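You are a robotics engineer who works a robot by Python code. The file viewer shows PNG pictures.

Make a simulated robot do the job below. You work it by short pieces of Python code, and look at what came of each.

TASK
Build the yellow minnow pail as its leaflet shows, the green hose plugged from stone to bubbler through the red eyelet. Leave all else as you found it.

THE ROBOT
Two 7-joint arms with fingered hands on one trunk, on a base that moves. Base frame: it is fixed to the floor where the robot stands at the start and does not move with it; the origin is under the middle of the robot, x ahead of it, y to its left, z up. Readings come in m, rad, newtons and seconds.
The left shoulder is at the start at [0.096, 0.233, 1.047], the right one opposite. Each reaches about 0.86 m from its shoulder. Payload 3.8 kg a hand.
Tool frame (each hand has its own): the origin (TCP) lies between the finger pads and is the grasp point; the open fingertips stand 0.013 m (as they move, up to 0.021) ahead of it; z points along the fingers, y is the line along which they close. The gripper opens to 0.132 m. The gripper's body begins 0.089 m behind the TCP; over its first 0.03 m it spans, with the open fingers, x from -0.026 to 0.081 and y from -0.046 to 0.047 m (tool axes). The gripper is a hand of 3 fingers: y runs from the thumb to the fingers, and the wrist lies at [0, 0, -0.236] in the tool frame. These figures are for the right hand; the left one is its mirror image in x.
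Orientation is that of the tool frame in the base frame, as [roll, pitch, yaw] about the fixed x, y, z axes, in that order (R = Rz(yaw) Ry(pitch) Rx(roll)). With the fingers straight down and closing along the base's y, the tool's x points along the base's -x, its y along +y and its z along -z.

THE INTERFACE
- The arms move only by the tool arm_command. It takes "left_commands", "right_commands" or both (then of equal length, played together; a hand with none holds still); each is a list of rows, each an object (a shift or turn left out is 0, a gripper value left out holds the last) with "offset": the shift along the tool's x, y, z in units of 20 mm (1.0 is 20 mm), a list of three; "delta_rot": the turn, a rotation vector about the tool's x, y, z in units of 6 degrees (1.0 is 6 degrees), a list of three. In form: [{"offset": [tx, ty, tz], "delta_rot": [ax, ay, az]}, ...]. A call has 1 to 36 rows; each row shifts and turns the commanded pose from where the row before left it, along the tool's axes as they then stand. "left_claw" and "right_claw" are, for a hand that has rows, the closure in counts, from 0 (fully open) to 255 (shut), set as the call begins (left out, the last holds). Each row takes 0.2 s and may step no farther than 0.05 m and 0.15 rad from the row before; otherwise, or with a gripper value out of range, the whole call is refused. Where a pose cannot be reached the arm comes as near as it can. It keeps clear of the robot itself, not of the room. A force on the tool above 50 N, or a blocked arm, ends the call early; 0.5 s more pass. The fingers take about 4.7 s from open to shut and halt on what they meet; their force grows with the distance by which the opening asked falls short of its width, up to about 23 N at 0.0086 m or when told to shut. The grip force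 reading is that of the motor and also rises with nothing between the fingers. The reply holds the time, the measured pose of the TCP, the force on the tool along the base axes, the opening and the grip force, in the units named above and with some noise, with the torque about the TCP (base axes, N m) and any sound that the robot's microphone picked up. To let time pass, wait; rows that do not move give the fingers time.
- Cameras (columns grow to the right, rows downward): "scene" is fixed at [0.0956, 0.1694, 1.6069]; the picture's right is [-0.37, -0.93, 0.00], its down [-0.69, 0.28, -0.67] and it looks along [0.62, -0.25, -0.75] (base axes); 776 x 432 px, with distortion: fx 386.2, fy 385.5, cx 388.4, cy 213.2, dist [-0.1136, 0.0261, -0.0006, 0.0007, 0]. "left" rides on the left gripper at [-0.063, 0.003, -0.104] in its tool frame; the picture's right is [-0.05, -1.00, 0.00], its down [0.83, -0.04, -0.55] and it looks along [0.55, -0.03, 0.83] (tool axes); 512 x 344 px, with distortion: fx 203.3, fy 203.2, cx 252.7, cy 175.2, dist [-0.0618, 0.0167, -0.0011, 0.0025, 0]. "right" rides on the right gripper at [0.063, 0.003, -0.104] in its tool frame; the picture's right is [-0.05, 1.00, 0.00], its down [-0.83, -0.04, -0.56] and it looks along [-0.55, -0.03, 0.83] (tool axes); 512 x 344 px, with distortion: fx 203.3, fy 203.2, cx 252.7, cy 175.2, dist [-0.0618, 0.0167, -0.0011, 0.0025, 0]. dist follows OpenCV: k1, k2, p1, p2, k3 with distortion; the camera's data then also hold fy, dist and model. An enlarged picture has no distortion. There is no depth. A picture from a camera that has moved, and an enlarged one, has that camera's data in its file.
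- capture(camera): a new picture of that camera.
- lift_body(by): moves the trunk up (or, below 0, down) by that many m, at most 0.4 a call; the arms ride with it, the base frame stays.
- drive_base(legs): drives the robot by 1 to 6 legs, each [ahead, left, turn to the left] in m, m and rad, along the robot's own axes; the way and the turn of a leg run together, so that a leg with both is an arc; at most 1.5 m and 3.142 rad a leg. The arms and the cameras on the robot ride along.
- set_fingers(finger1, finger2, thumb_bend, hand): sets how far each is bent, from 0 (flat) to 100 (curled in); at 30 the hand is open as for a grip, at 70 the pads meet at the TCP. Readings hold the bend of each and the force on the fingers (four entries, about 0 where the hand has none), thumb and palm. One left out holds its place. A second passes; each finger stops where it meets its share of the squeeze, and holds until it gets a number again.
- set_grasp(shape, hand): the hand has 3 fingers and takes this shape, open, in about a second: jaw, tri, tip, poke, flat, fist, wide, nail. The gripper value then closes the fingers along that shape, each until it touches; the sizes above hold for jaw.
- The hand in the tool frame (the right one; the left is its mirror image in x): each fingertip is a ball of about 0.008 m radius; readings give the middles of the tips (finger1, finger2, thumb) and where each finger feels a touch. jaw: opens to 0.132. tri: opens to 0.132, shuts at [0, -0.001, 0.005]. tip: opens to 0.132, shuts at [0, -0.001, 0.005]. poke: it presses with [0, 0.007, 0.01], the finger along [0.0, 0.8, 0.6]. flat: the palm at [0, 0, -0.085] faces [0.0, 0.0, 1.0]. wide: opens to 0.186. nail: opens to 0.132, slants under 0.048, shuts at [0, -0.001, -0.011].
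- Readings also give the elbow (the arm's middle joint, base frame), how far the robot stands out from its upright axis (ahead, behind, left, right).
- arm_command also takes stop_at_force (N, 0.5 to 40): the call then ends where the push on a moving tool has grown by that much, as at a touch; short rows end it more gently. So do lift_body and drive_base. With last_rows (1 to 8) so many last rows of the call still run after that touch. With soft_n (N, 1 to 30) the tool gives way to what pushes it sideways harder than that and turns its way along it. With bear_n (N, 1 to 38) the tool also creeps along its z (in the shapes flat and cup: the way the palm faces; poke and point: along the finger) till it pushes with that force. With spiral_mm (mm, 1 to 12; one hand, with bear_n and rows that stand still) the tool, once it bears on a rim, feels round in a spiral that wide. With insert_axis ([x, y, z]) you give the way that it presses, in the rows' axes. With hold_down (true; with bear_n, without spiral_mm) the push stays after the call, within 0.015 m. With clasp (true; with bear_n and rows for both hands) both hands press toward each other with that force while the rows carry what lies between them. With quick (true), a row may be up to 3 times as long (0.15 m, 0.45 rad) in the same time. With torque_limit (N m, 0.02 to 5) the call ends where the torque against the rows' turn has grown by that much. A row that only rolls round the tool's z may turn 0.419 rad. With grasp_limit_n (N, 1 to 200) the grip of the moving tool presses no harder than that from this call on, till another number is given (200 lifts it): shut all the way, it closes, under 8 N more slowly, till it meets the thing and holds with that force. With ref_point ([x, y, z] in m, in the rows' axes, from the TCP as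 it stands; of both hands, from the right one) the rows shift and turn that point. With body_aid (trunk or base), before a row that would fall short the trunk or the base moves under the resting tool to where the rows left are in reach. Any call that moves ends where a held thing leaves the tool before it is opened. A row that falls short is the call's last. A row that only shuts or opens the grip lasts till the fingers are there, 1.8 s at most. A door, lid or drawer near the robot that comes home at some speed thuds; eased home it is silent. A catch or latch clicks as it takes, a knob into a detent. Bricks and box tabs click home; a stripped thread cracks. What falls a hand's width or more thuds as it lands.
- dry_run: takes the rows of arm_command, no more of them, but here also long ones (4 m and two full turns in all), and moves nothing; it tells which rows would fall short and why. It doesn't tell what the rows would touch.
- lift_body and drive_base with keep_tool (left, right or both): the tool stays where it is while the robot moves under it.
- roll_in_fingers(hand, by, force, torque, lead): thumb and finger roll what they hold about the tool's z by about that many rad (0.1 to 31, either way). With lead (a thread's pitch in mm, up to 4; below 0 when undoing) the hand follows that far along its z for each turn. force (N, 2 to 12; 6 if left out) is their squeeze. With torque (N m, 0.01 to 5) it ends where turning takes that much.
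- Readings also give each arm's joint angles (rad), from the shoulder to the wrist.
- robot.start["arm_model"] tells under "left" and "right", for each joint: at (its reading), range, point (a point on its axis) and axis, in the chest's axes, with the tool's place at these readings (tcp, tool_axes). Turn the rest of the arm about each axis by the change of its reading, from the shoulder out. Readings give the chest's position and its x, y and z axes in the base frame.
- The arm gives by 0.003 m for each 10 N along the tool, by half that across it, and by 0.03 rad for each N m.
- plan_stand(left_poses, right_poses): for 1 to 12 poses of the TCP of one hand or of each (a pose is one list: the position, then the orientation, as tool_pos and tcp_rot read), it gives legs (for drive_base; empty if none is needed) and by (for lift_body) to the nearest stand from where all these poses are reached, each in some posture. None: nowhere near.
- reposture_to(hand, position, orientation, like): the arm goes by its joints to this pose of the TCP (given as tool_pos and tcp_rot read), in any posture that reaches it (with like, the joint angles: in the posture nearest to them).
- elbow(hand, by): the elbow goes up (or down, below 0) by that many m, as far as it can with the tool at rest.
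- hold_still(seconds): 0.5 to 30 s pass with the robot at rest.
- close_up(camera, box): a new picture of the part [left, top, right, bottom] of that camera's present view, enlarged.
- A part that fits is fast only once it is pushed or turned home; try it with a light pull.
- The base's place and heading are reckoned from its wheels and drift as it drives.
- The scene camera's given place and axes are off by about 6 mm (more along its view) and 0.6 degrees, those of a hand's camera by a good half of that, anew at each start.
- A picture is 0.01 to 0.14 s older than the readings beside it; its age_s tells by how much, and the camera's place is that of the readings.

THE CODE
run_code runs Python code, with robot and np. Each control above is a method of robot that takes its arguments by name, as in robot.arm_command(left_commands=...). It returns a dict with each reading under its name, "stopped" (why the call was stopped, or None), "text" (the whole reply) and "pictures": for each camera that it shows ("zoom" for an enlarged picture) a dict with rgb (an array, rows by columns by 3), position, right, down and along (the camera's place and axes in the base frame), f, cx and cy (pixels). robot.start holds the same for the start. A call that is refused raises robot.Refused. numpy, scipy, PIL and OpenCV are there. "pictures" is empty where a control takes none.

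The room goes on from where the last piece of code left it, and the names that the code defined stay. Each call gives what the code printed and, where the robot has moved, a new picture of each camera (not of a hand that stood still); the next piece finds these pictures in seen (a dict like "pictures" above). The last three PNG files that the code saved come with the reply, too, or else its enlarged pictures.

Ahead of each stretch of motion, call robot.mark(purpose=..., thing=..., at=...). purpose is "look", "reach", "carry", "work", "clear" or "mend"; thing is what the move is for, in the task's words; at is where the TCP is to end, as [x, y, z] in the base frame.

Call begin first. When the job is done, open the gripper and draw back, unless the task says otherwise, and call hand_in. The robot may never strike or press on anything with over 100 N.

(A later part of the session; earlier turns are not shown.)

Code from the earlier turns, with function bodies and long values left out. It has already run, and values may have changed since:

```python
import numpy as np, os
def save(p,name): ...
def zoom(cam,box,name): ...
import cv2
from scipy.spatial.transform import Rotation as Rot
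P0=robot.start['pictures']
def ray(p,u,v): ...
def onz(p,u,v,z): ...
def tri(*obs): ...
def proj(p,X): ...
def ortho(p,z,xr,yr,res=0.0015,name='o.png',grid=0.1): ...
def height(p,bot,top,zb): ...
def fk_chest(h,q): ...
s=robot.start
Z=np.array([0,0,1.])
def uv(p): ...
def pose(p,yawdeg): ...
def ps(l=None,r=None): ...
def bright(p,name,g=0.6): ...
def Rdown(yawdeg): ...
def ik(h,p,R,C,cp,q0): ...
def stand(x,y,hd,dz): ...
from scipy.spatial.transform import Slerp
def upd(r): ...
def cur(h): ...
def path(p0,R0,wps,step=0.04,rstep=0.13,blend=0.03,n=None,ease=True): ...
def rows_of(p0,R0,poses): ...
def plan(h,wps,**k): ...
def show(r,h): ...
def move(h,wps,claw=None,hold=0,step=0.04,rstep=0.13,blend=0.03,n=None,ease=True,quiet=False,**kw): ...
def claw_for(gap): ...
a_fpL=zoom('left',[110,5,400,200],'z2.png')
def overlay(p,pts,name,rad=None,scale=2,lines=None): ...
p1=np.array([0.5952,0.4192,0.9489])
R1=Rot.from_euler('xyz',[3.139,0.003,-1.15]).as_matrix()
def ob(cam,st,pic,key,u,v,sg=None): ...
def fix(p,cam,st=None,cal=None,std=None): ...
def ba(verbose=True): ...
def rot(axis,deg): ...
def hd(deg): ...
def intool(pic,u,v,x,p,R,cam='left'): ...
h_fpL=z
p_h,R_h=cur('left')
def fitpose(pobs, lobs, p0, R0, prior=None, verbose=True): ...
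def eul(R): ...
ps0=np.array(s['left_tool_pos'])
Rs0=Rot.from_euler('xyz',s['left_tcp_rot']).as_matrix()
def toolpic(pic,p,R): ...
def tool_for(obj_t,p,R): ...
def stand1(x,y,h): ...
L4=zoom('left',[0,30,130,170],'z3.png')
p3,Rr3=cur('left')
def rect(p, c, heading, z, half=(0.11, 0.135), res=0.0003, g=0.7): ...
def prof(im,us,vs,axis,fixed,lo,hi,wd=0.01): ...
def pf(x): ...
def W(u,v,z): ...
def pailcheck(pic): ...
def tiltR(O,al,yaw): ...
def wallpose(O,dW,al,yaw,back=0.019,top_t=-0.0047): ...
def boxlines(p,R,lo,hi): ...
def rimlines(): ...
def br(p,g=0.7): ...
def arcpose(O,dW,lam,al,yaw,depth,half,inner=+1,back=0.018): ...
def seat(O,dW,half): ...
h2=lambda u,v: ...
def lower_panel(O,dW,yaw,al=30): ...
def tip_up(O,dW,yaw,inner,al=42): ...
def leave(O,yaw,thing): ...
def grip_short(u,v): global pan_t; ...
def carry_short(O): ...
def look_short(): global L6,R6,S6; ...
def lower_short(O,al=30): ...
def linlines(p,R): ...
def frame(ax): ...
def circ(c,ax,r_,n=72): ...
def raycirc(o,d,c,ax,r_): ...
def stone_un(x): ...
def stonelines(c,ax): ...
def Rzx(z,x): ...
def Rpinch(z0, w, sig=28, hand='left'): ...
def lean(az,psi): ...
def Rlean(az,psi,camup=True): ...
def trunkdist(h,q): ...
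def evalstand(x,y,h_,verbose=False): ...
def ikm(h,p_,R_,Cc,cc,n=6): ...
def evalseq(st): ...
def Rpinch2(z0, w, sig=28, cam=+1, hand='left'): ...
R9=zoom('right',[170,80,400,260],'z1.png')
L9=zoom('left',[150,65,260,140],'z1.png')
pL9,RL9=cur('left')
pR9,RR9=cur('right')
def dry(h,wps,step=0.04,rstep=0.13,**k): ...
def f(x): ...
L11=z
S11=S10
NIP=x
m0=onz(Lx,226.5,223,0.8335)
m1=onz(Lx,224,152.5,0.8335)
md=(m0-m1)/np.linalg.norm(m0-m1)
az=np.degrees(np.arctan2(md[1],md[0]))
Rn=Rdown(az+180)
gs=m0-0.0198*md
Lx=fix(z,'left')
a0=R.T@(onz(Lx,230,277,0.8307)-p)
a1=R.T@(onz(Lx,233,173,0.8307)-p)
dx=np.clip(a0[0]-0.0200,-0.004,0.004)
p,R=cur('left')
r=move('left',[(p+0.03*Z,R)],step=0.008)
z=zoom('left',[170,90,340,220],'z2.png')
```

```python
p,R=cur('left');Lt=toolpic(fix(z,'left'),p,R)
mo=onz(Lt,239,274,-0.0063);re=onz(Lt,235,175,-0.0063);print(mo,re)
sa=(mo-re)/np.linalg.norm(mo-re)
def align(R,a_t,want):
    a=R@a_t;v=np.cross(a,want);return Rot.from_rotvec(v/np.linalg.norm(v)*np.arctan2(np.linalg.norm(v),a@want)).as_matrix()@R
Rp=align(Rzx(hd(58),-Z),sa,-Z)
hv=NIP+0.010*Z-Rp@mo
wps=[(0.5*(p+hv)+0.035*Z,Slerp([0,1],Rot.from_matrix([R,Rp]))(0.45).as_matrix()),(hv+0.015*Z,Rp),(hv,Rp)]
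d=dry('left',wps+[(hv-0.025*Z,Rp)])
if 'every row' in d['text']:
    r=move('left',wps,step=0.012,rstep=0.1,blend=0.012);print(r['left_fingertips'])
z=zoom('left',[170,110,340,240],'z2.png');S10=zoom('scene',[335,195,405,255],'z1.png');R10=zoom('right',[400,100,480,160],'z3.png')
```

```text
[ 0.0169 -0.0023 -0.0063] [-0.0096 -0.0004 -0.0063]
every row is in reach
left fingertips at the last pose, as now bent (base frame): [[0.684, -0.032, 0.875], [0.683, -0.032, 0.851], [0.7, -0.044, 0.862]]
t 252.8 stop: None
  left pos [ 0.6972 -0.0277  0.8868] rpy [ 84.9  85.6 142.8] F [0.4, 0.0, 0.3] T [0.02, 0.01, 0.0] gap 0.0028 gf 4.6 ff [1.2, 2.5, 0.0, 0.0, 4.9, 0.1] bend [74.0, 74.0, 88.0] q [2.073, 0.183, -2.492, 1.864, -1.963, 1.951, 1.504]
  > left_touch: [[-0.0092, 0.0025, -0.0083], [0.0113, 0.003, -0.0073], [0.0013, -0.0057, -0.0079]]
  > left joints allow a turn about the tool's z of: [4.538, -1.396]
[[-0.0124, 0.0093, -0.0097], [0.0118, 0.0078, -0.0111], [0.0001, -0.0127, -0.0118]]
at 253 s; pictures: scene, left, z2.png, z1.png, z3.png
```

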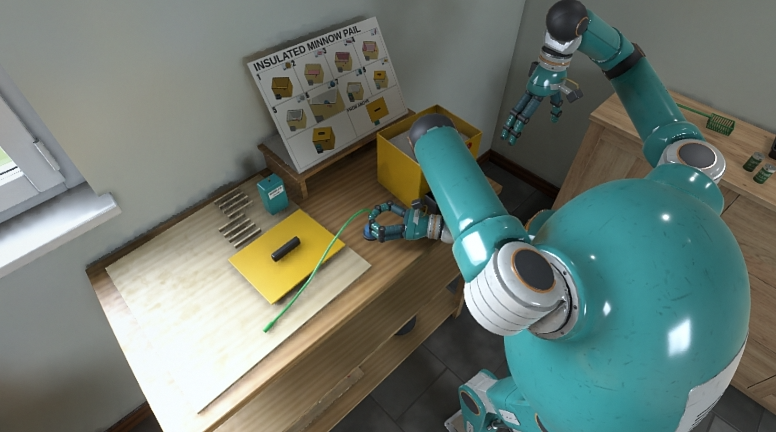

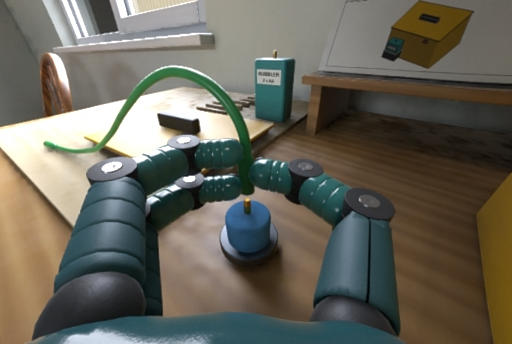

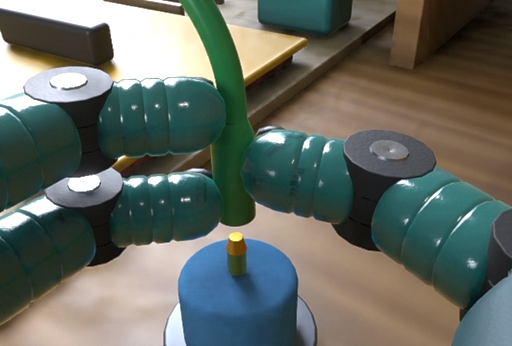

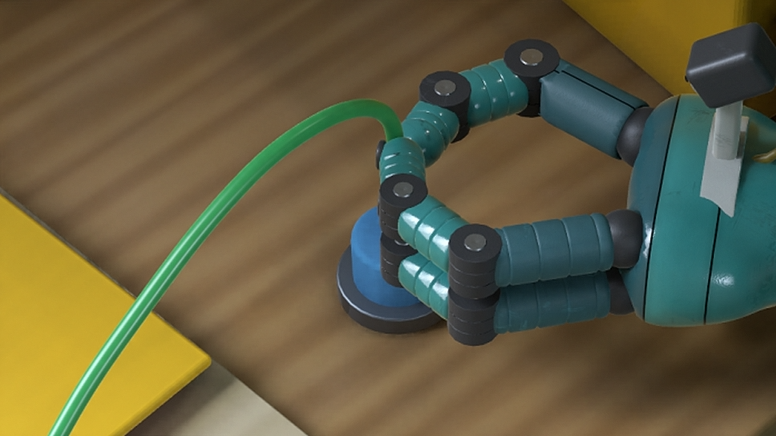

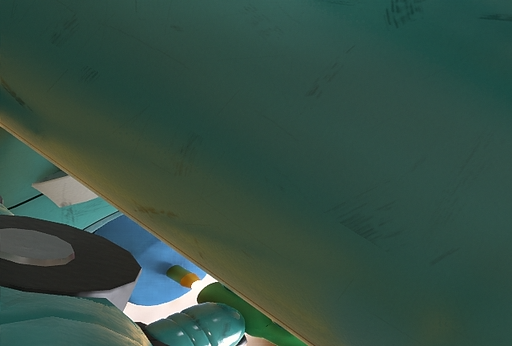

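```python
Lx=fix(z,'left');Rx=fix(R10,'right');p,R=cur('left')
nt=tri((Lx,236.5,237),(Rx,194,282));nb=tri((Lx,237,272),(Rx,173,271));mm=tri((Lx,238,219),(Rx,205,294))
print(nt,nb,mm,NIP,p+R@mo);print('tool',R.T@(nt[0]-p),R.T@(mm[0]-p))
im=cv2.resize(R10['rgb'][240:346,140:320],None,fx=5,fy=5,interpolation=cv2.INTER_CUBIC);save((255*(im/255.)**0.7).astype('u1'),'z1.png')
im=cv2.resize(z['rgb'][100:290,170:310],None,fx=4,fy=4,interpolation=cv2.INTER_CUBIC);save((255*(im/255.)**0.7).astype('u1'),'z2.png')
```

```text
(array([ 0.6955, -0.0295,  0.8579]), [0.0, 0.0]) (array([ 0.6967, -0.0267,  0.8439]), [0.001, 0.001]) (array([ 0.699 , -0.0243,  0.8591]), [0.0002, 0.0002]) [ 0.6936 -0.0337  0.8619] [ 0.6948 -0.0335  0.8697]
tool [ 0.0289 -0.0017 -0.0026] [ 0.0277 -0.0018  0.0036]
at 253 s; pictures: z1.png, z2.png
```

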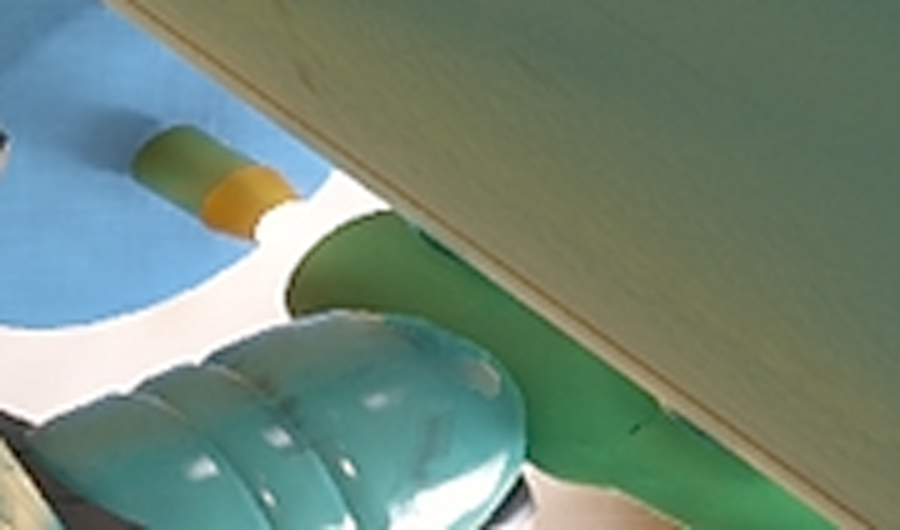

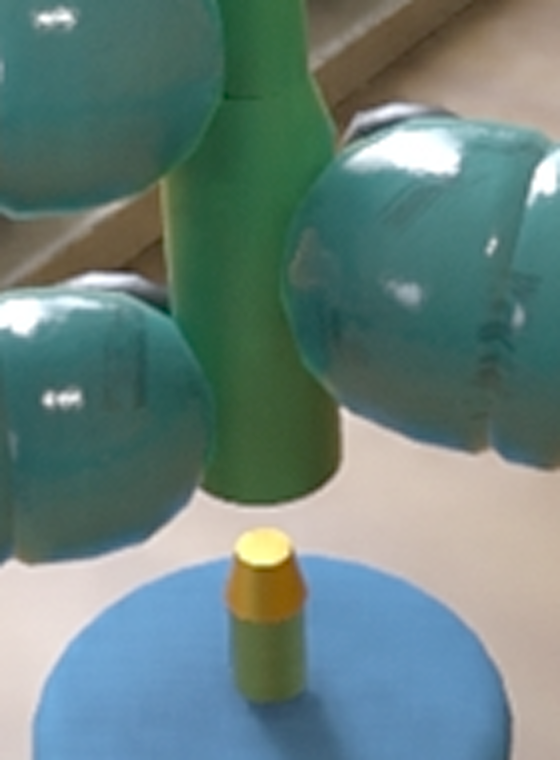

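```python
def curvetri(pa,ptsa,pb,ptsb):
    ptsb=np.array(ptsb,float);tt=np.linspace(0,len(ptsb)-1,200);cb=np.stack([np.interp(tt,np.arange(len(ptsb)),ptsb[:,k]) for k in(0,1)],1);out=[]
    for q in ptsa:
        c=[tri((pa,*q),(pb,*b_)) for b_ in cb];out.append(min(c,key=lambda t:t[1][0]))
    return out
Sx=fix(S10,'scene',0)
for x,e_ in curvetri(Lx,[(233,110),(231,90),(228,65),(218,35),(198,0)],Sx,[(398,175),(396,155),(394,138),(390,120),(378,109),(360,107),(330,115)]):print(R.T@(x-p),e_)
print('nipple by this view',onz(Lx,236.3,237,0.8619),tri((Lx,236.3,237),(fix(S11,'scene',0),418,252),(fix(L11,'left'),200,236)))
Lt=toolpic(Lx,p,R)
for zz_ in(-0.007,-0.005,-0.003):
    a_=onz(Lt,238,214.3,zz_);print(a_,p+R@a_,'dia',np.linalg.norm(onz(Lt,220,214,zz_)-onz(Lt,255.5,214,zz_)),'rear',onz(Lt,234.5,121,zz_))
```

```text
[-0.0105  0.0005 -0.008 ] [0.0, 0.0]
[-0.0149  0.0011 -0.0078] [0.0, 0.0]
[-0.0201  0.0018 -0.0072] [0.0, 0.0]
[-0.026   0.004  -0.0069] [0.0, 0.0]
[-0.0322  0.008  -0.0056] [0.0, 0.0]
nipple by this view [ 0.6931 -0.0336  0.8619] (array([ 0.6934, -0.0336,  0.8619]), [0.0003, 0.0007, 0.0004])
[ 0.0179 -0.0017 -0.007 ] [ 0.6938 -0.0337  0.8687] dia 0.008555371046302884 rear [-0.0074  0.0001 -0.007 ]
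[ 0.0195 -0.0018 -0.005 ] [ 0.6948 -0.032   0.8672] dia 0.008724952883747266 rear [-0.0063  0.0001 -0.005 ]
[ 0.0211 -0.0018 -0.003 ] [ 0.6958 -0.0302  0.8656] dia 0.008894534721191644 rear [-0.0052  0.0001 -0.003 ]
at 253 s; pictures: none, as the robot has not moved
```

```python
NIP=np.array([0.6933,-0.0336,0.8619]);mo=np.array([0.0187,-0.0017,-0.006])
robot.mark(purpose='work',thing='green hose',at=[float(x) for x in NIP-0.0105*Z-R@mo])
r=move('left',[(NIP+0.003*Z-R@mo,R),(NIP-0.011*Z-R@mo,R)],step=0.001,blend=0.0005,stop_at_force=3.0)
p,R=cur('left');print('mouth-nip',p+R@mo-NIP)
z=zoom('left',[200,135,300,225],'z2.png');bright(z,'z2.png',0.7)
```

```text
t 256.1 stop: stopped in row 12 (left hand): the force on the tool changed by as much as was asked; the commanded pose now lies on the row's line, as far along as the tool got
  left pos [ 0.6951 -0.0289  0.8794] rpy [ 86.2  85.8 144.1] F [-1.1, 0.5, 1.2] T [0.03, 0.01, -0.01] gap 0.0028 gf 5.2 ff [1.6, 2.4, 0.0, 0.0, 4.8, 0.0] bend [74.0, 74.0, 88.0] q [2.053, 0.173, -2.496, 1.845, -1.965, 1.951, 1.508]
  > left_touch: [[-0.0094, 0.0028, -0.0081], [0.0118, 0.0035, -0.0081], [0.0, -0.0051, -0.0079]]
  > left joints allow a turn about the tool's z of: [4.538, -1.396]
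  > stopped in row 12 (left hand): the force on the tool changed by as much as was asked; the commanded pose now lies on the row's line, as far along as the tool got
mouth-nip [-0.0011 -0.0005 -0.0013]
at 256 s; pictures: scene, left, z2.png
```

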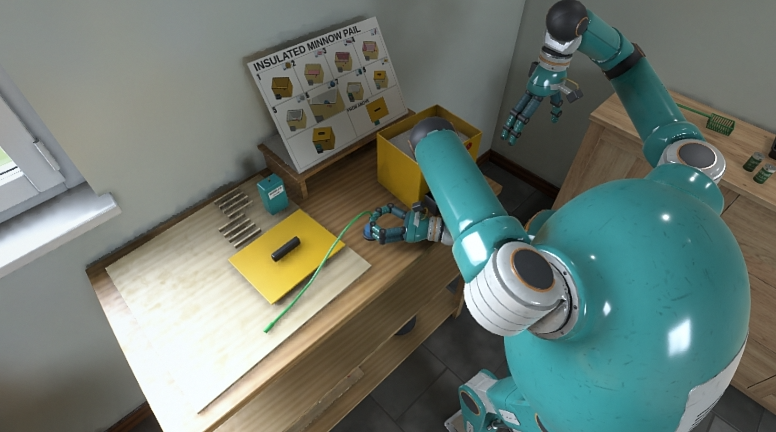

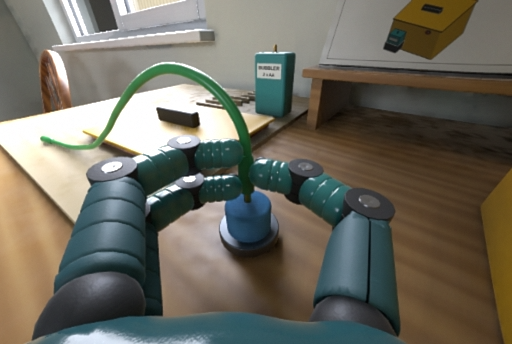

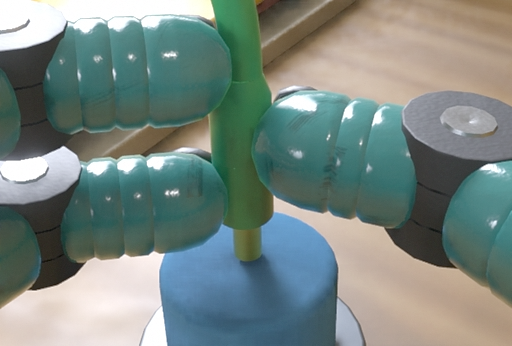

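```python
r=move('left',[(p-0.010*Z,R)],step=0.001,stop_at_force=7.0)
p,R=cur('left');print('mouth-nip',p+R@mo-NIP,r['left_fingertips'])
z=zoom('left',[200,135,300,225],'z2.png');bright(z,'z2.png',0.7)
```

```text
t 258.1 stop: stopped in row 7 (left hand): the force on the tool changed by as much as was asked; the commanded pose now lies on the row's line, as far along as the tool got
  left pos [ 0.6961 -0.0294  0.8799] rpy [ 86.5  85.8 144.3] F [0.4, -1.4, 1.0] T [-0.04, 0.03, 0.0] gap 0.0024 gf 10.4 ff [4.3, 4.9, 0.1, 0.0, 9.8, 0.0] bend [74.0, 74.0, 88.0] q [2.049, 0.171, -2.498, 1.84, -1.969, 1.951, 1.508]
  > left_touch: [[-0.0078, 0.0031, -0.0058], [0.0088, 0.0029, -0.0048], [0.0017, -0.0061, -0.0057]]
  > left joints allow a turn about the tool's z of: [4.538, -1.396]
  > stopped in row 7 (left hand): the force on the tool changed by as much as was asked; the commanded pose now lies on the row's line, as far along as the tool got
mouth-nip [-0.0001 -0.001  -0.0008] [[-0.0124, 0.0097, -0.0106], [0.0129, 0.0087, -0.0111], [0.0, -0.0105, -0.0125]]
at 258 s; pictures: scene, z2.png
```

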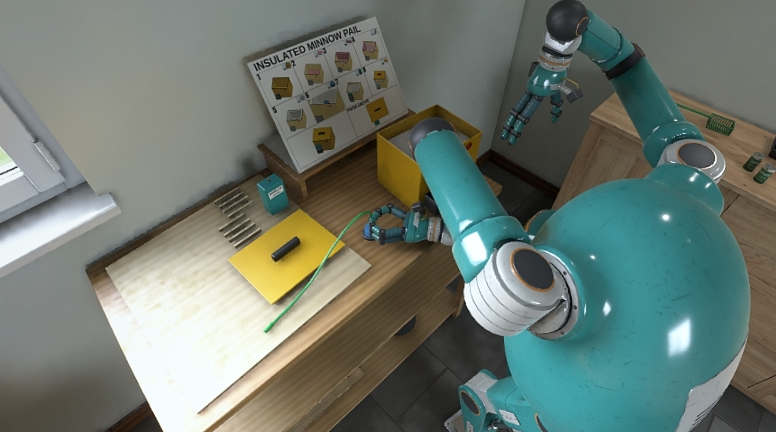

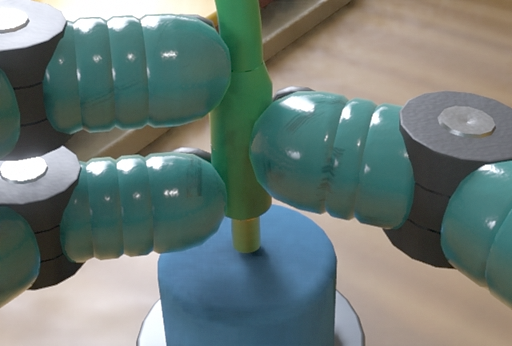

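```python
S12=zoom('scene',[335,195,405,255],'z1.png')
zz2=zoom('left',[215,160,280,215],'z2.png');im=cv2.resize(zz2['rgb'],None,fx=2,fy=2,interpolation=cv2.INTER_CUBIC);save((255*(im/255.)**0.7).astype('u1'),'z2.png');print(zz2['f'])
R12=zoom('right',[405,130,465,170],'z3.png');bright(R12,'z3.png',0.7)
a_=cv2.cvtColor(S10['rgb'],cv2.COLOR_RGB2GRAY)[270:340,330:390].astype('f4');b_=cv2.cvtColor(S12['rgb'],cv2.COLOR_RGB2GRAY)[250:360,310:410].astype('f4')
m=cv2.matchTemplate(b_,a_,cv2.TM_CCOEFF_NORMED);k=np.unravel_index(m.argmax(),m.shape);print('shift px',k[1]-20,k[0]-20,m.max())
Sx=fix(S12,'scene',0);print(onz(Sx,380+k[1]-20,300+k[0]-20,0.825)-onz(Sx,380,300,0.825))
```

```text
1269.0
shift px -3 -1 0.96461076
[0.0008 0.0008 0.    ]
at 258 s; pictures: z1.png, z2.png, z3.png
```

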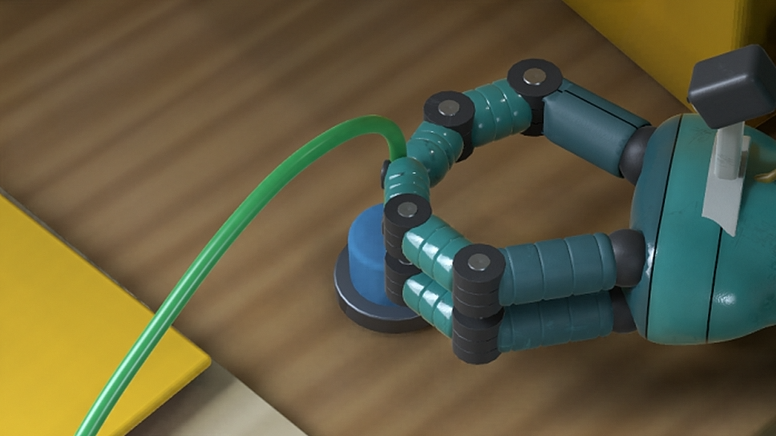

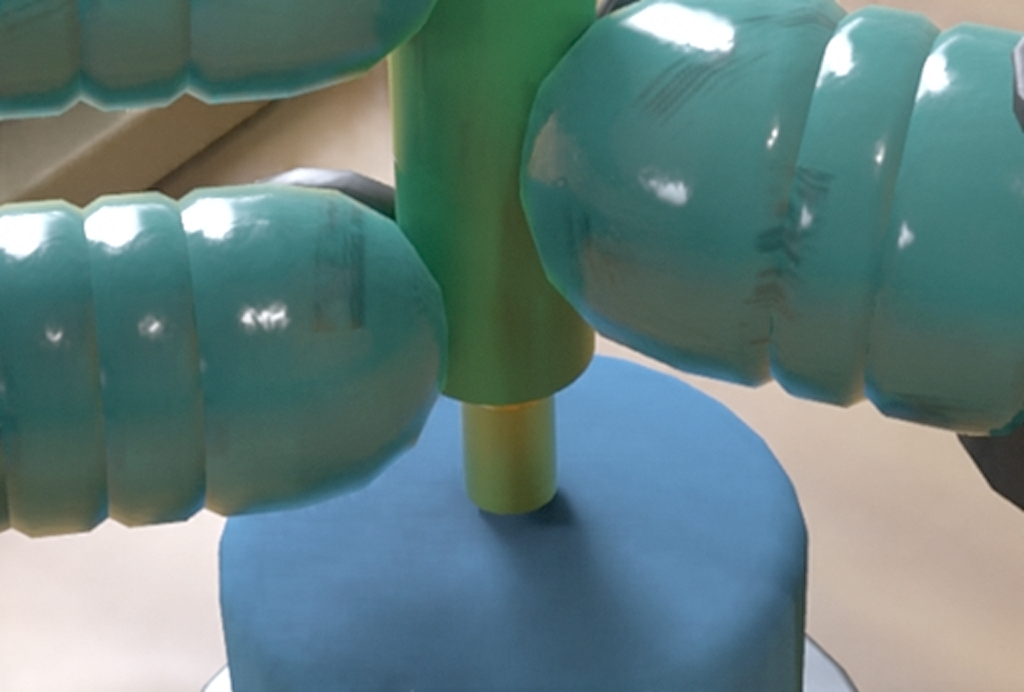

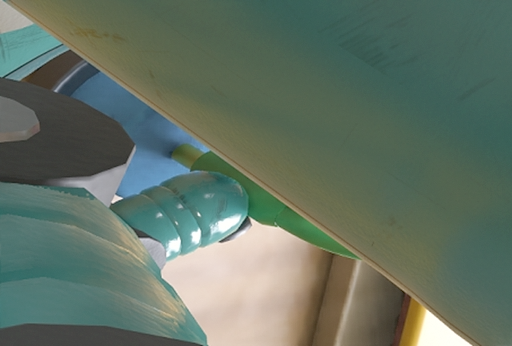

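```python
p,R=cur('left');Lx=fix(zz2,'left');Lt=toolpic(Lx,p,R)
for zt in(0.8495,0.8505,0.8515):
    c=onz(Lx,*h2(511.5,484),zt);print('nip base',zt,c,R.T@(c-p),'blue dia',np.linalg.norm(onz(Lx,*h2(220,545),zt-0.0015)-onz(Lx,*h2(807,535),zt-0.0015)))
c=onz(Lx,*h2(511.5,484),0.8505)
for zz_ in(-0.007,-0.0055,-0.004,-0.0025):
    a_=onz(Lt,*h2(497,338),zz_);w_=p+R@a_-c;print(a_,'H',round(w_[2]*1000,1),'d',round(w_@hd(58)*1000,1),'left',round(w_@hd(148)*1000,1),'dia',np.linalg.norm(onz(Lt,*h2(399,338),zz_)-onz(Lt,*h2(595,338),zz_)))
```

```text
nip base 0.8495 [ 0.6956 -0.0302  0.8495] [ 0.0303 -0.0022 -0.0011] blue dia 0.03182274048193698
nip base 0.8505 [ 0.695  -0.0312  0.8505] [ 0.0293 -0.0022 -0.0023] blue dia 0.03147441939398844
nip base 0.8515 [ 0.6944 -0.0323  0.8515] [ 0.0283 -0.0022 -0.0035] blue dia 0.03112609830603981
[ 0.0159 -0.0011 -0.007 ] H 13.4 d -4.8 left 0.2 dia 0.009747949793458362
[ 0.017  -0.0011 -0.0055] H 12.3 d -3.3 left 0.2 dia 0.009892658890181847
[ 0.0182 -0.0011 -0.004 ] H 11.2 d -1.8 left 0.3 dia 0.010037367986905328
[ 0.0193 -0.0011 -0.0025] H 10.1 d -0.3 left 0.4 dia 0.010182077083628813
at 258 s; pictures: none, as the robot has not moved
```

```python
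sh=0.0015*hd(58)-0.0003*hd(148);p0_=p.copy()
r=move('left',[(p+0.002*Z+0.5*sh,R),(p+0.0015*Z+sh,R),(p+sh-0.011*Z,R)],step=0.001,blend=0.0003,stop_at_force=4.0)
p,R=cur('left');print('moved',p-p0_,r['left_fingertips'])
zz2=zoom('left',[215,160,280,215],'z2.png');im=cv2.resize(zz2['rgb'],None,fx=2,fy=2,interpolation=cv2.INTER_CUBIC);save((255*(im/255.)**0.7).astype('u1'),'z2.png')
```

```text
t 261.4 stop: stopped in row 14 (left hand): the force on the tool changed by as much as was asked; the commanded pose now lies on the row's line, as far along as the tool got
  left pos [ 0.6966 -0.0264  0.8727] rpy [ 86.8  85.8 144.8] F [-0.2, -0.4, -0.6] T [0.01, -0.01, 0.02] gap 0.0024 gf 9.8 ff [4.5, 4.6, 0.0, 0.0, 10.0, 0.1] bend [74.0, 74.0, 89.0] q [2.035, 0.168, -2.503, 1.822, -1.974, 1.946, 1.506]
  > left_touch: [[-0.0082, 0.0038, -0.0067], [0.009, 0.0029, -0.0046], [0.002, -0.0055, -0.0065]]
  > left joints allow a turn about the tool's z of: [4.538, -1.396]
  > stopped in row 14 (left hand): the force on the tool changed by as much as was asked; the commanded pose now lies on the row's line, as far along as the tool got
moved [ 0.0005  0.003  -0.0072] [[-0.0124, 0.0097, -0.0106], [0.0129, 0.0087, -0.0111], [0.0, -0.0105, -0.0125]]
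at 261 s; pictures: scene, left, z2.png
```

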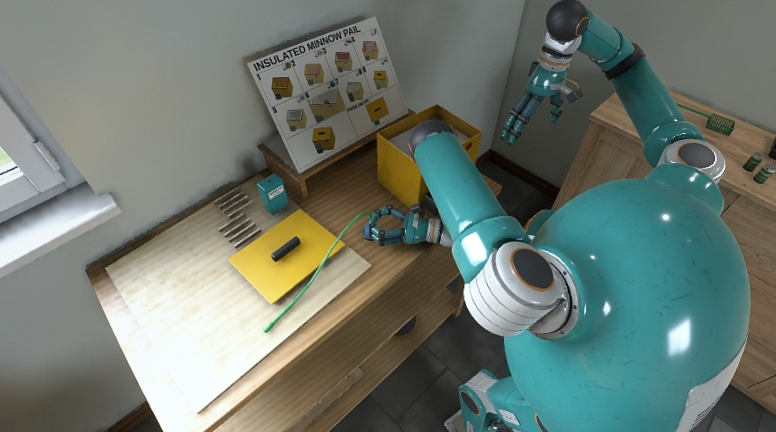

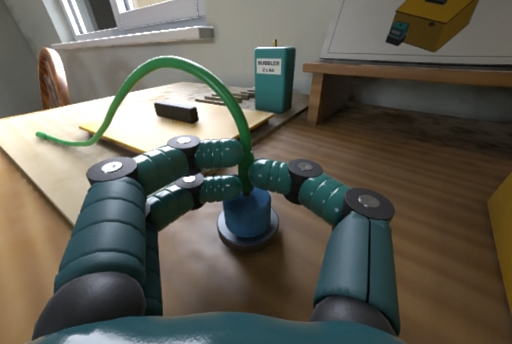

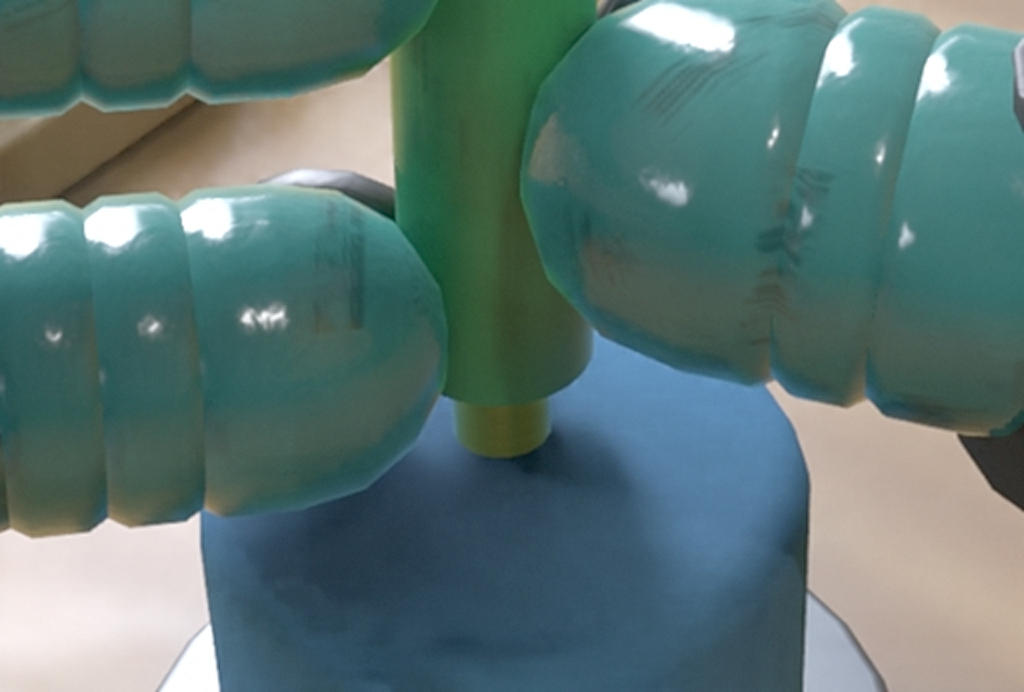

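```python
Lx=fix(zz2,'left');Lt=toolpic(Lx,p,R)
for zz_ in(-0.007,-0.0055,-0.004):
    a_=onz(Lt,*h2(496,337),zz_);b_=onz(Lt,*h2(503,426),zz_);print(zz_,'mouth x',a_[0].round(4),'top x',b_[0].round(4),'top z',(p+R@b_)[2].round(4),'blue',np.linalg.norm(onz(Lt,*h2(202,500),zz_)-onz(Lt,*h2(810,490),zz_)))
```

```text
-0.007 mouth x 0.0131 top x 0.0187 top z 0.8539 blue 0.03120673306899374
-0.0055 mouth x 0.0143 top x 0.0199 top z 0.8527 blue 0.031676308640918596
-0.004 mouth x 0.0154 top x 0.0211 top z 0.8515 blue 0.03214588421284345
at 261 s; pictures: none, as the robot has not moved
```

```python
def camT(pic,p,R): return R.T@(pic['position']-p),R.T@np.array([pic['right'],pic['down'],pic['along']]).T
CT={}
cl=[camT(a_fpL,p1,R1),camT(L9,pL9,RL9),camT(P0['left'],ps0,Rs0),camT(L4,p3,Rr3),camT(h_fpL,p_h,R_h)]
cr=[camT(R9,pR9,RR9),camT(P0['right'],np.array(s['right_tool_pos']),Rot.from_euler('xyz',s['right_tcp_rot']).as_matrix())]
for h,c in(('left',cl),('right',cr)):
    print([x[0] for x in c]);CT[h]=(np.median([x[0] for x in c],0),Rot.from_matrix([x[1] for x in c]).mean().as_matrix())
def toolpose(pic,h):
    R=np.array([pic['right'],pic['down'],pic['along']]).T@CT[h][1].T;R=Rot.from_matrix(R).as_matrix();return pic['position']-R@CT[h][0],R
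def tp_(pic,h): return toolpic(fix(pic,h),*toolpose(pic,h))
pp,RR=toolpose(zz2,'left');print(pp,p)
Lt=tp_(zz2,'left')
for zz_ in(-0.007,-0.0055,-0.004):
    a_=onz(Lt,*h2(496,337),zz_);b_=onz(Lt,*h2(503,426),zz_);print(zz_,'mouth x',a_[0].round(4),'top x',b_[0].round(4),'top',(pp+RR@b_))
```

```text
[array([-0.0628,  0.0036, -0.1037]), array([-0.064 ,  0.0019, -0.1046]), array([-0.0636,  0.0035, -0.1026]), array([-0.0623,  0.0044, -0.103 ]), array([-0.0637,  0.0045, -0.1039])]
[array([ 0.0633, -0.0004, -0.1036]), array([ 0.0623,  0.0016, -0.102 ])]
[ 0.6972 -0.0266  0.8726] [ 0.6966 -0.0264  0.8727]
-0.007 mouth x 0.0131 top x 0.0187 top [ 0.6934 -0.0324  0.8538]
-0.0055 mouth x 0.0143 top x 0.0199 top [ 0.6942 -0.0311  0.8526]
-0.004 mouth x 0.0154 top x 0.0211 top [ 0.6949 -0.0298  0.8514]
at 261 s; pictures: none, as the robot has not moved
```

```python
CT['left']=(np.array([-0.063,0.003,-0.104]),CT['left'][1]);CT['right']=(np.array([0.063,0.003,-0.104]),CT['right'][1])
p,R=cur('left')
r=move('left',[],claw=claw_for(0.013),hold=2)
zz2=zoom('left',[205,140,290,215],'z2.png');bright(zz2,'z2.png',0.7)
r=robot.arm_command(left_commands=rows_of(p,R,[(p+k*(0.0063*Z+0.001*R[:,2])/2,R) for k in(1,2)]));upd(r);show(r,'left')
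zz3=zoom('left',[205,140,290,215],'z3.png');bright(zz3,'z3.png',0.7)
S12=zoom('scene',[335,195,405,255],'z1.png')
```

```text
t 262.5 stop: None
  left pos [ 0.6966 -0.0264  0.8729] rpy [ 86.1  85.8 144.1] F [0.4, -0.5, 0.5] T [0.01, -0.03, 0.02] gap 0.0134 gf 0.2 ff [0.1, 0.0, 0.0, 0.0, 0.0, 0.0] bend [71.0, 71.0, 55.0] q [2.035, 0.166, -2.503, 1.822, -1.974, 1.948, 1.506]
  > left joints allow a turn about the tool's z of: [4.538, -1.396]
t 263.2 stop: None
  left pos [ 0.6965 -0.0268  0.8798] rpy [ 86.2  85.8 144.1] F [0.3, -0.5, -0.3] T [0.02, 0.0, 0.02] gap 0.0134 gf 0.0 ff [0.1, 0.0, 0.0, 0.0, 0.1, 0.0] bend [71.0, 71.0, 55.0] q [2.053, 0.176, -2.499, 1.84, -1.972, 1.948, 1.504]
  > left joints allow a turn about the tool's z of: [4.538, -1.396]
at 263 s; pictures: scene, left, z2.png, z3.png, z1.png
```

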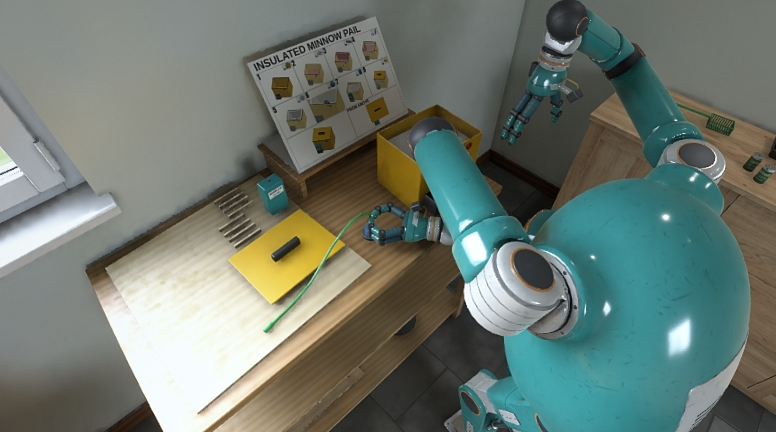

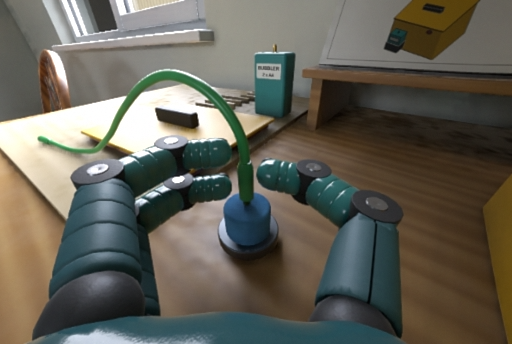

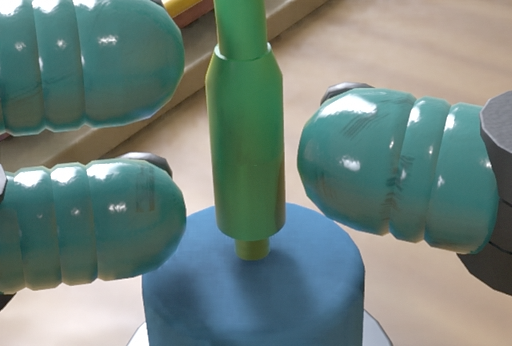

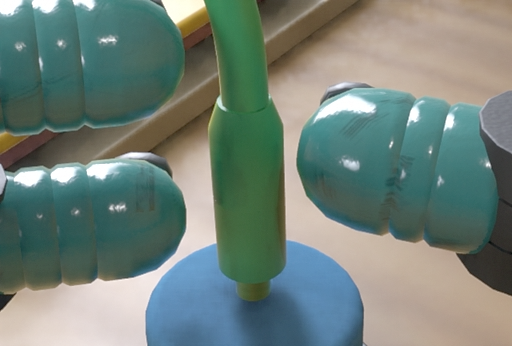

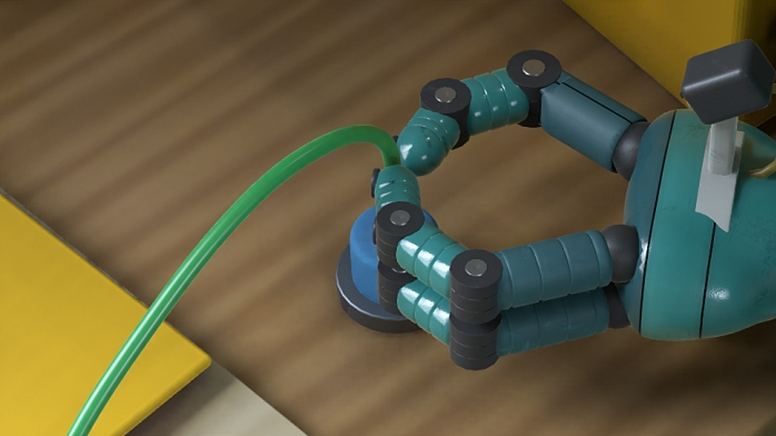

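```python
p,R=cur('left');Lx=fix(zz3,'left');Sx=fix(S12,'scene',0)
q=[R.T@(x-p) for x,e_ in curvetri(Lx,[(243,90),(240,50),(232,5)],Sx,[(397,200),(395,180),(393,165),(389,147),(377,134),(358,132)])];print(q)
Lt=tp_(zz3,'left');o_,d_=ray(Lt,254,291);xt=p[2]-0.8518;print('nipple base in tool',o_+d_*(xt-o_[0])/d_[0])
adv=np.clip(0.5*(q[0][2]+(o_+d_*(xt-o_[0])/d_[0])[2])+0.0085,0,0.006);print(adv)
r=move('left',[(p+adv*R[:,2]-0.0004*Z,R)],step=0.002,quiet=True)
r=move('left',[],claw=255,hold=4,grasp_limit_n=10);print(r['left_fingertips'])
zz3=zoom('left',[205,140,290,215],'z3.png');bright(zz3,'z3.png',0.7)
```

```text
[array([-0.0053,  0.0005, -0.0081]), array([-0.0105,  0.001 , -0.0077]), array([-0.016 ,  0.0021, -0.0072])]
nipple base in tool [ 0.028  -0.0024 -0.0064]
0.001256056597305803
t 266.0 stop: None
  left pos [ 0.6986 -0.0264  0.8794] rpy [ 86.3  85.8 144.3] F [0.1, -0.8, 0.0] T [-0.02, -0.01, 0.0] gap 0.001 gf 5.8 ff [0.0, 2.2, 0.0, 0.0, 5.2, 0.1] bend [75.0, 74.0, 58.0] q [2.051, 0.178, -2.503, 1.84, -1.974, 1.944, 1.503]
  > left_touch: [-, [0.0123, 0.002, -0.0088], [0.0004, -0.0056, -0.0085]]
  > left joints allow a turn about the tool's z of: [4.538, -1.396]
[[-0.0123, 0.0062, -0.01], [0.0124, 0.0089, -0.0104], [-0.0004, -0.0129, -0.0121]]
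at 266 s; pictures: scene, left, z3.png
```

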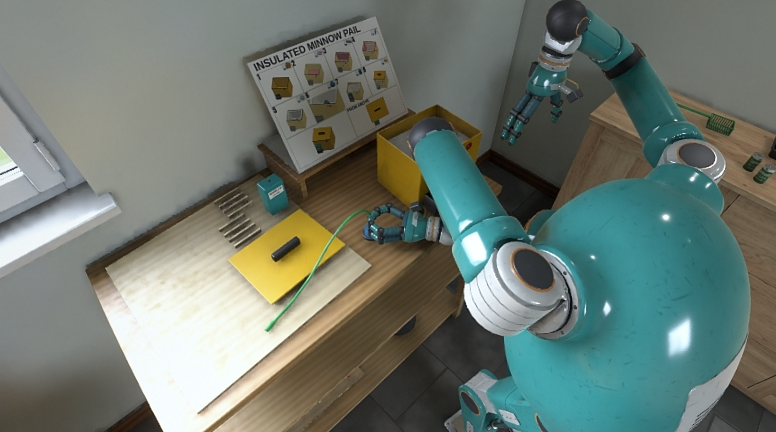

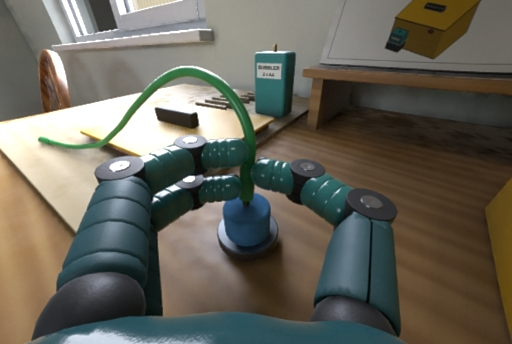

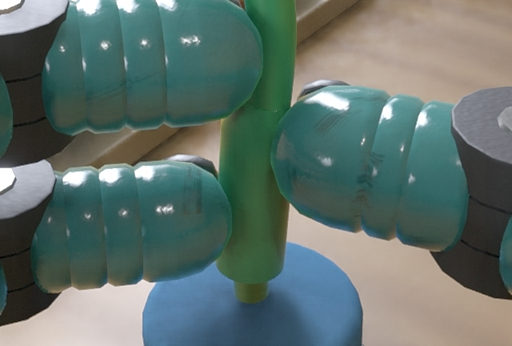

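```python
p,R=cur('left');p0_=p.copy()
r=move('left',[(p-0.011*Z,R)],step=0.001,stop_at_force=8.0)
p,R=cur('left');print('moved',p-p0_,r['left_fingertips'])
zz3=zoom('left',[205,140,290,215],'z3.png');bright(zz3,'z3.png',0.7)
```

```text
t 268.4 stop: stopped in row 9 (left hand): the force on the tool changed by as much as was asked; the commanded pose now lies on the row's line, as far along as the tool got
  left pos [ 0.6986 -0.026   0.8752] rpy [ 86.9  85.9 144.7] F [-0.8, -1.3, 1.0] T [-0.02, 0.03, 0.02] gap 0.0007 gf 5.7 ff [1.8, 2.3, 0.0, 0.0, 6.6, 0.1] bend [75.0, 74.0, 89.0] q [2.04, 0.173, -2.505, 1.827, -1.977, 1.944, 1.504]
  > left_touch: [[-0.0063, -0.0003, -0.0059], [0.0123, 0.002, -0.0068], [-0.0015, -0.0062, -0.0069]]
  > left joints allow a turn about the tool's z of: [4.538, -1.396]
  > stopped in row 9 (left hand): the force on the tool changed by as much as was asked; the commanded pose now lies on the row's line, as far along as the tool got
moved [ 0.      0.0004 -0.0042] [[-0.0122, 0.0052, -0.0103], [0.0115, 0.0077, -0.0112], [0.0004, -0.012, -0.0112]]
at 268 s; pictures: scene, left, z3.png
```

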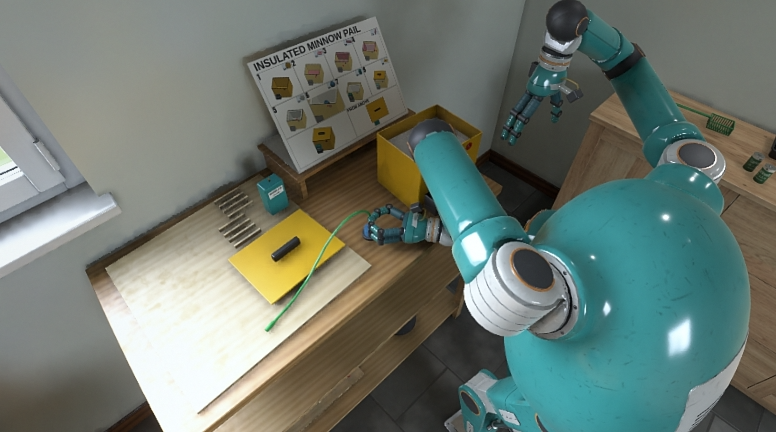

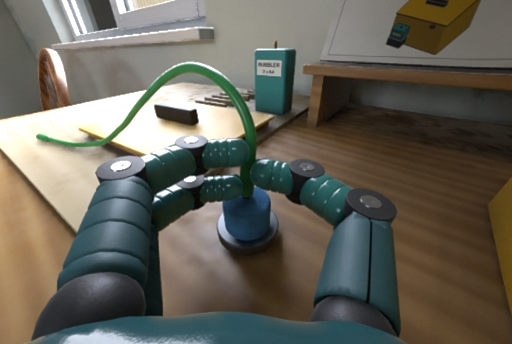

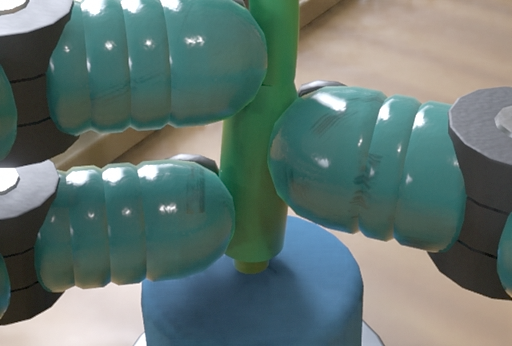

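```python
p,R=cur('left');p0_=p.copy()
r=move('left',[(p-0.010*Z,R)],step=0.001,stop_at_force=15.0)
p,R=cur('left');print('moved',p-p0_,r['left_fingertips']);print([l for l in r['text'].split('\n') if 'sound' in l or 'click' in l or 'hear' in l])
zz3=zoom('left',[205,140,290,215],'z3.png');bright(zz3,'z3.png',0.7)
R12=zoom('right',[405,130,465,170],'z2.png');bright(R12,'z2.png',0.7)
```

```text
t 271.0 stop: None
  left pos [ 0.6984 -0.0265  0.8701] rpy [ 80.3  85.9 138.3] F [-0.8, 0.0, 14.0] T [-0.09, 0.01, -0.03] gap 0.0007 gf 9.6 ff [5.9, 4.2, 0.0, 0.0, 9.4, 0.0] bend [75.0, 74.0, 89.0] q [2.023, 0.166, -2.512, 1.805, -1.983, 1.946, 1.504]
  > left_touch: [[-0.0084, 0.0016, -0.0055], [0.0127, 0.0017, -0.0067], [-0.0009, -0.0065, -0.007]]
  > left joints allow a turn about the tool's z of: [4.538, -1.396]
  > heard: snap
moved [-0.0002 -0.0005 -0.0051] [[-0.0119, 0.0054, -0.0094], [0.0115, 0.0077, -0.0112], [0.0004, -0.012, -0.0112]]
['heard: snap']
at 271 s; pictures: scene, left, z3.png, z2.png
```

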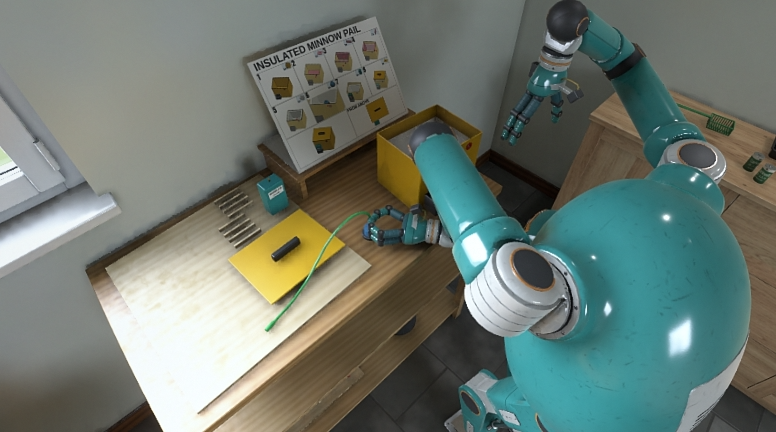

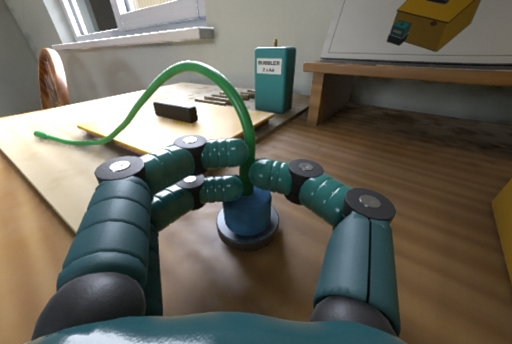

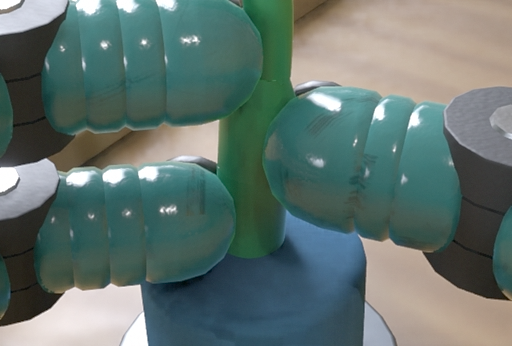

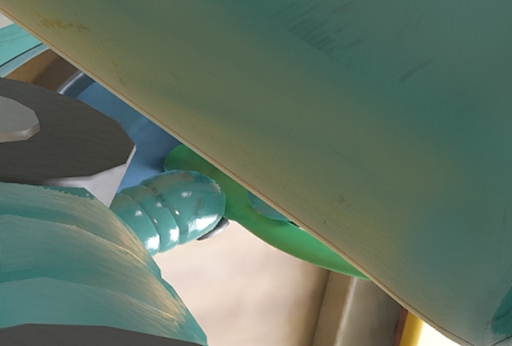

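```python
p,R=cur('left')
r=move('left',[(p+0.014*Z,R)],step=0.004,hold=3);print(r.get('left_mean force'))
zz3=zoom('left',[190,140,310,260],'z3.png');bright(zz3,'z3.png',0.7)
S12=zoom('scene',[335,195,405,255],'z1.png')
```

```text
t 272.7 stop: None
  left pos [ 0.6985 -0.0254  0.879 ] rpy [ 85.9  85.8 143.8] F [0.1, 0.1, -0.1] T [-0.03, 0.03, -0.02] gap 0.0006 gf 7.9 ff [2.9, 3.4, 0.0, 0.1, 9.3, 0.0] bend [75.0, 74.0, 89.0] q [2.049, 0.178, -2.501, 1.836, -1.976, 1.946, 1.501]
  > left_touch: [[-0.0069, 0.0008, -0.0052], [0.0131, 0.0024, -0.0063], [0.0004, -0.0054, -0.0066]]
  > left joints allow a turn about the tool's z of: [4.538, -1.396]
[0.14, 0.32, 0.17]
at 273 s; pictures: scene, left, z3.png, z1.png
```

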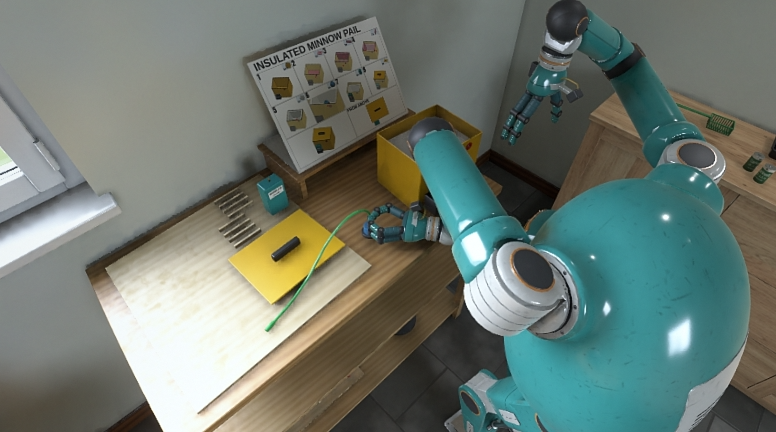

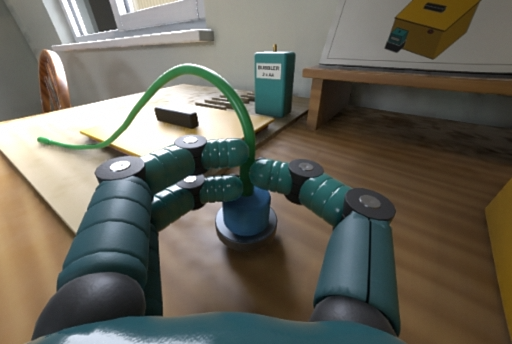

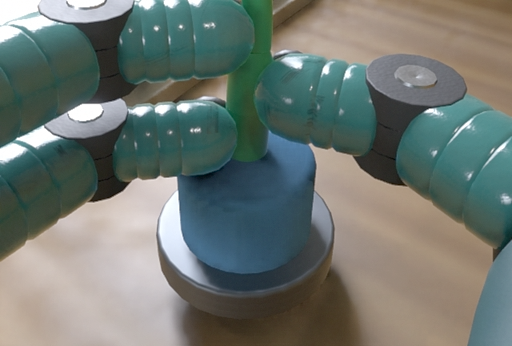

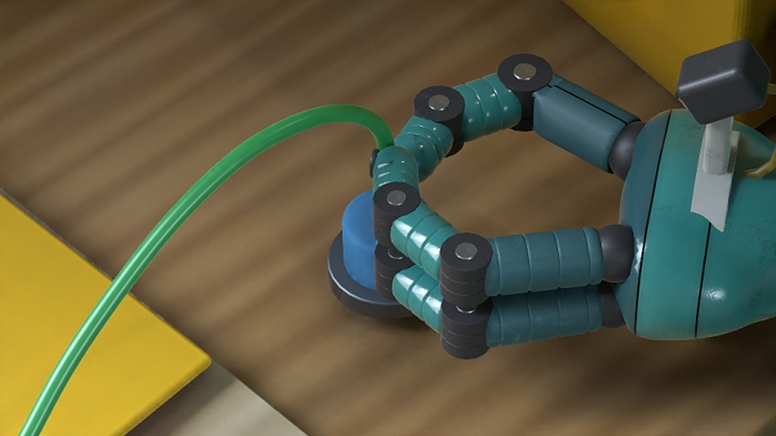

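```python
p,R=cur('left')
r=move('left',[(p-0.010*Z,R)],step=0.003,stop_at_force=1.5)
p,R=cur('left')
robot.mark(purpose='clear',thing='green hose',at=[float(x) for x in p-0.02*R[:,2]+0.005*Z])
r=move('left',[],claw=claw_for(0.02),hold=1,quiet=True)
r=move('left',[(p-0.02*R[:,2]+0.005*Z,R)],step=0.01,quiet=True)
r=upd(robot.set_grasp(shape='jaw',hand='left'))
zz3=zoom('left',[190,140,310,260],'z3.png');S12=zoom('scene',[335,195,405,255],'z1.png')
```

```text
t 274.3 stop: stopped in row 5 (left hand): the force on the tool changed by as much as was asked; the commanded pose now lies on the row's line, as far along as the tool got
  left pos [ 0.6972 -0.0263  0.8723] rpy [ 86.5  85.7 144.5] F [-0.4, 0.0, 0.3] T [0.03, -0.01, 0.05] gap 0.0 gf 9.9 ff [3.3, 3.9, 0.0, 0.0, 9.2, 0.0] bend [75.0, 74.0, 88.0] q [2.03, 0.171, -2.508, 1.819, -1.981, 1.944, 1.503]
  > left_touch: [[-0.0069, -0.0004, -0.0044], [0.0115, 0.0019, -0.0054], [-0.0011, -0.0057, -0.0073]]
  > left joints allow a turn about the tool's z of: [4.538, -1.396]
  > stopped in row 5 (left hand): the force on the tool changed by as much as was asked; the commanded pose now lies on the row's line, as far along as the tool got
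at 277 s; pictures: scene, left, z3.png, z1.png
```

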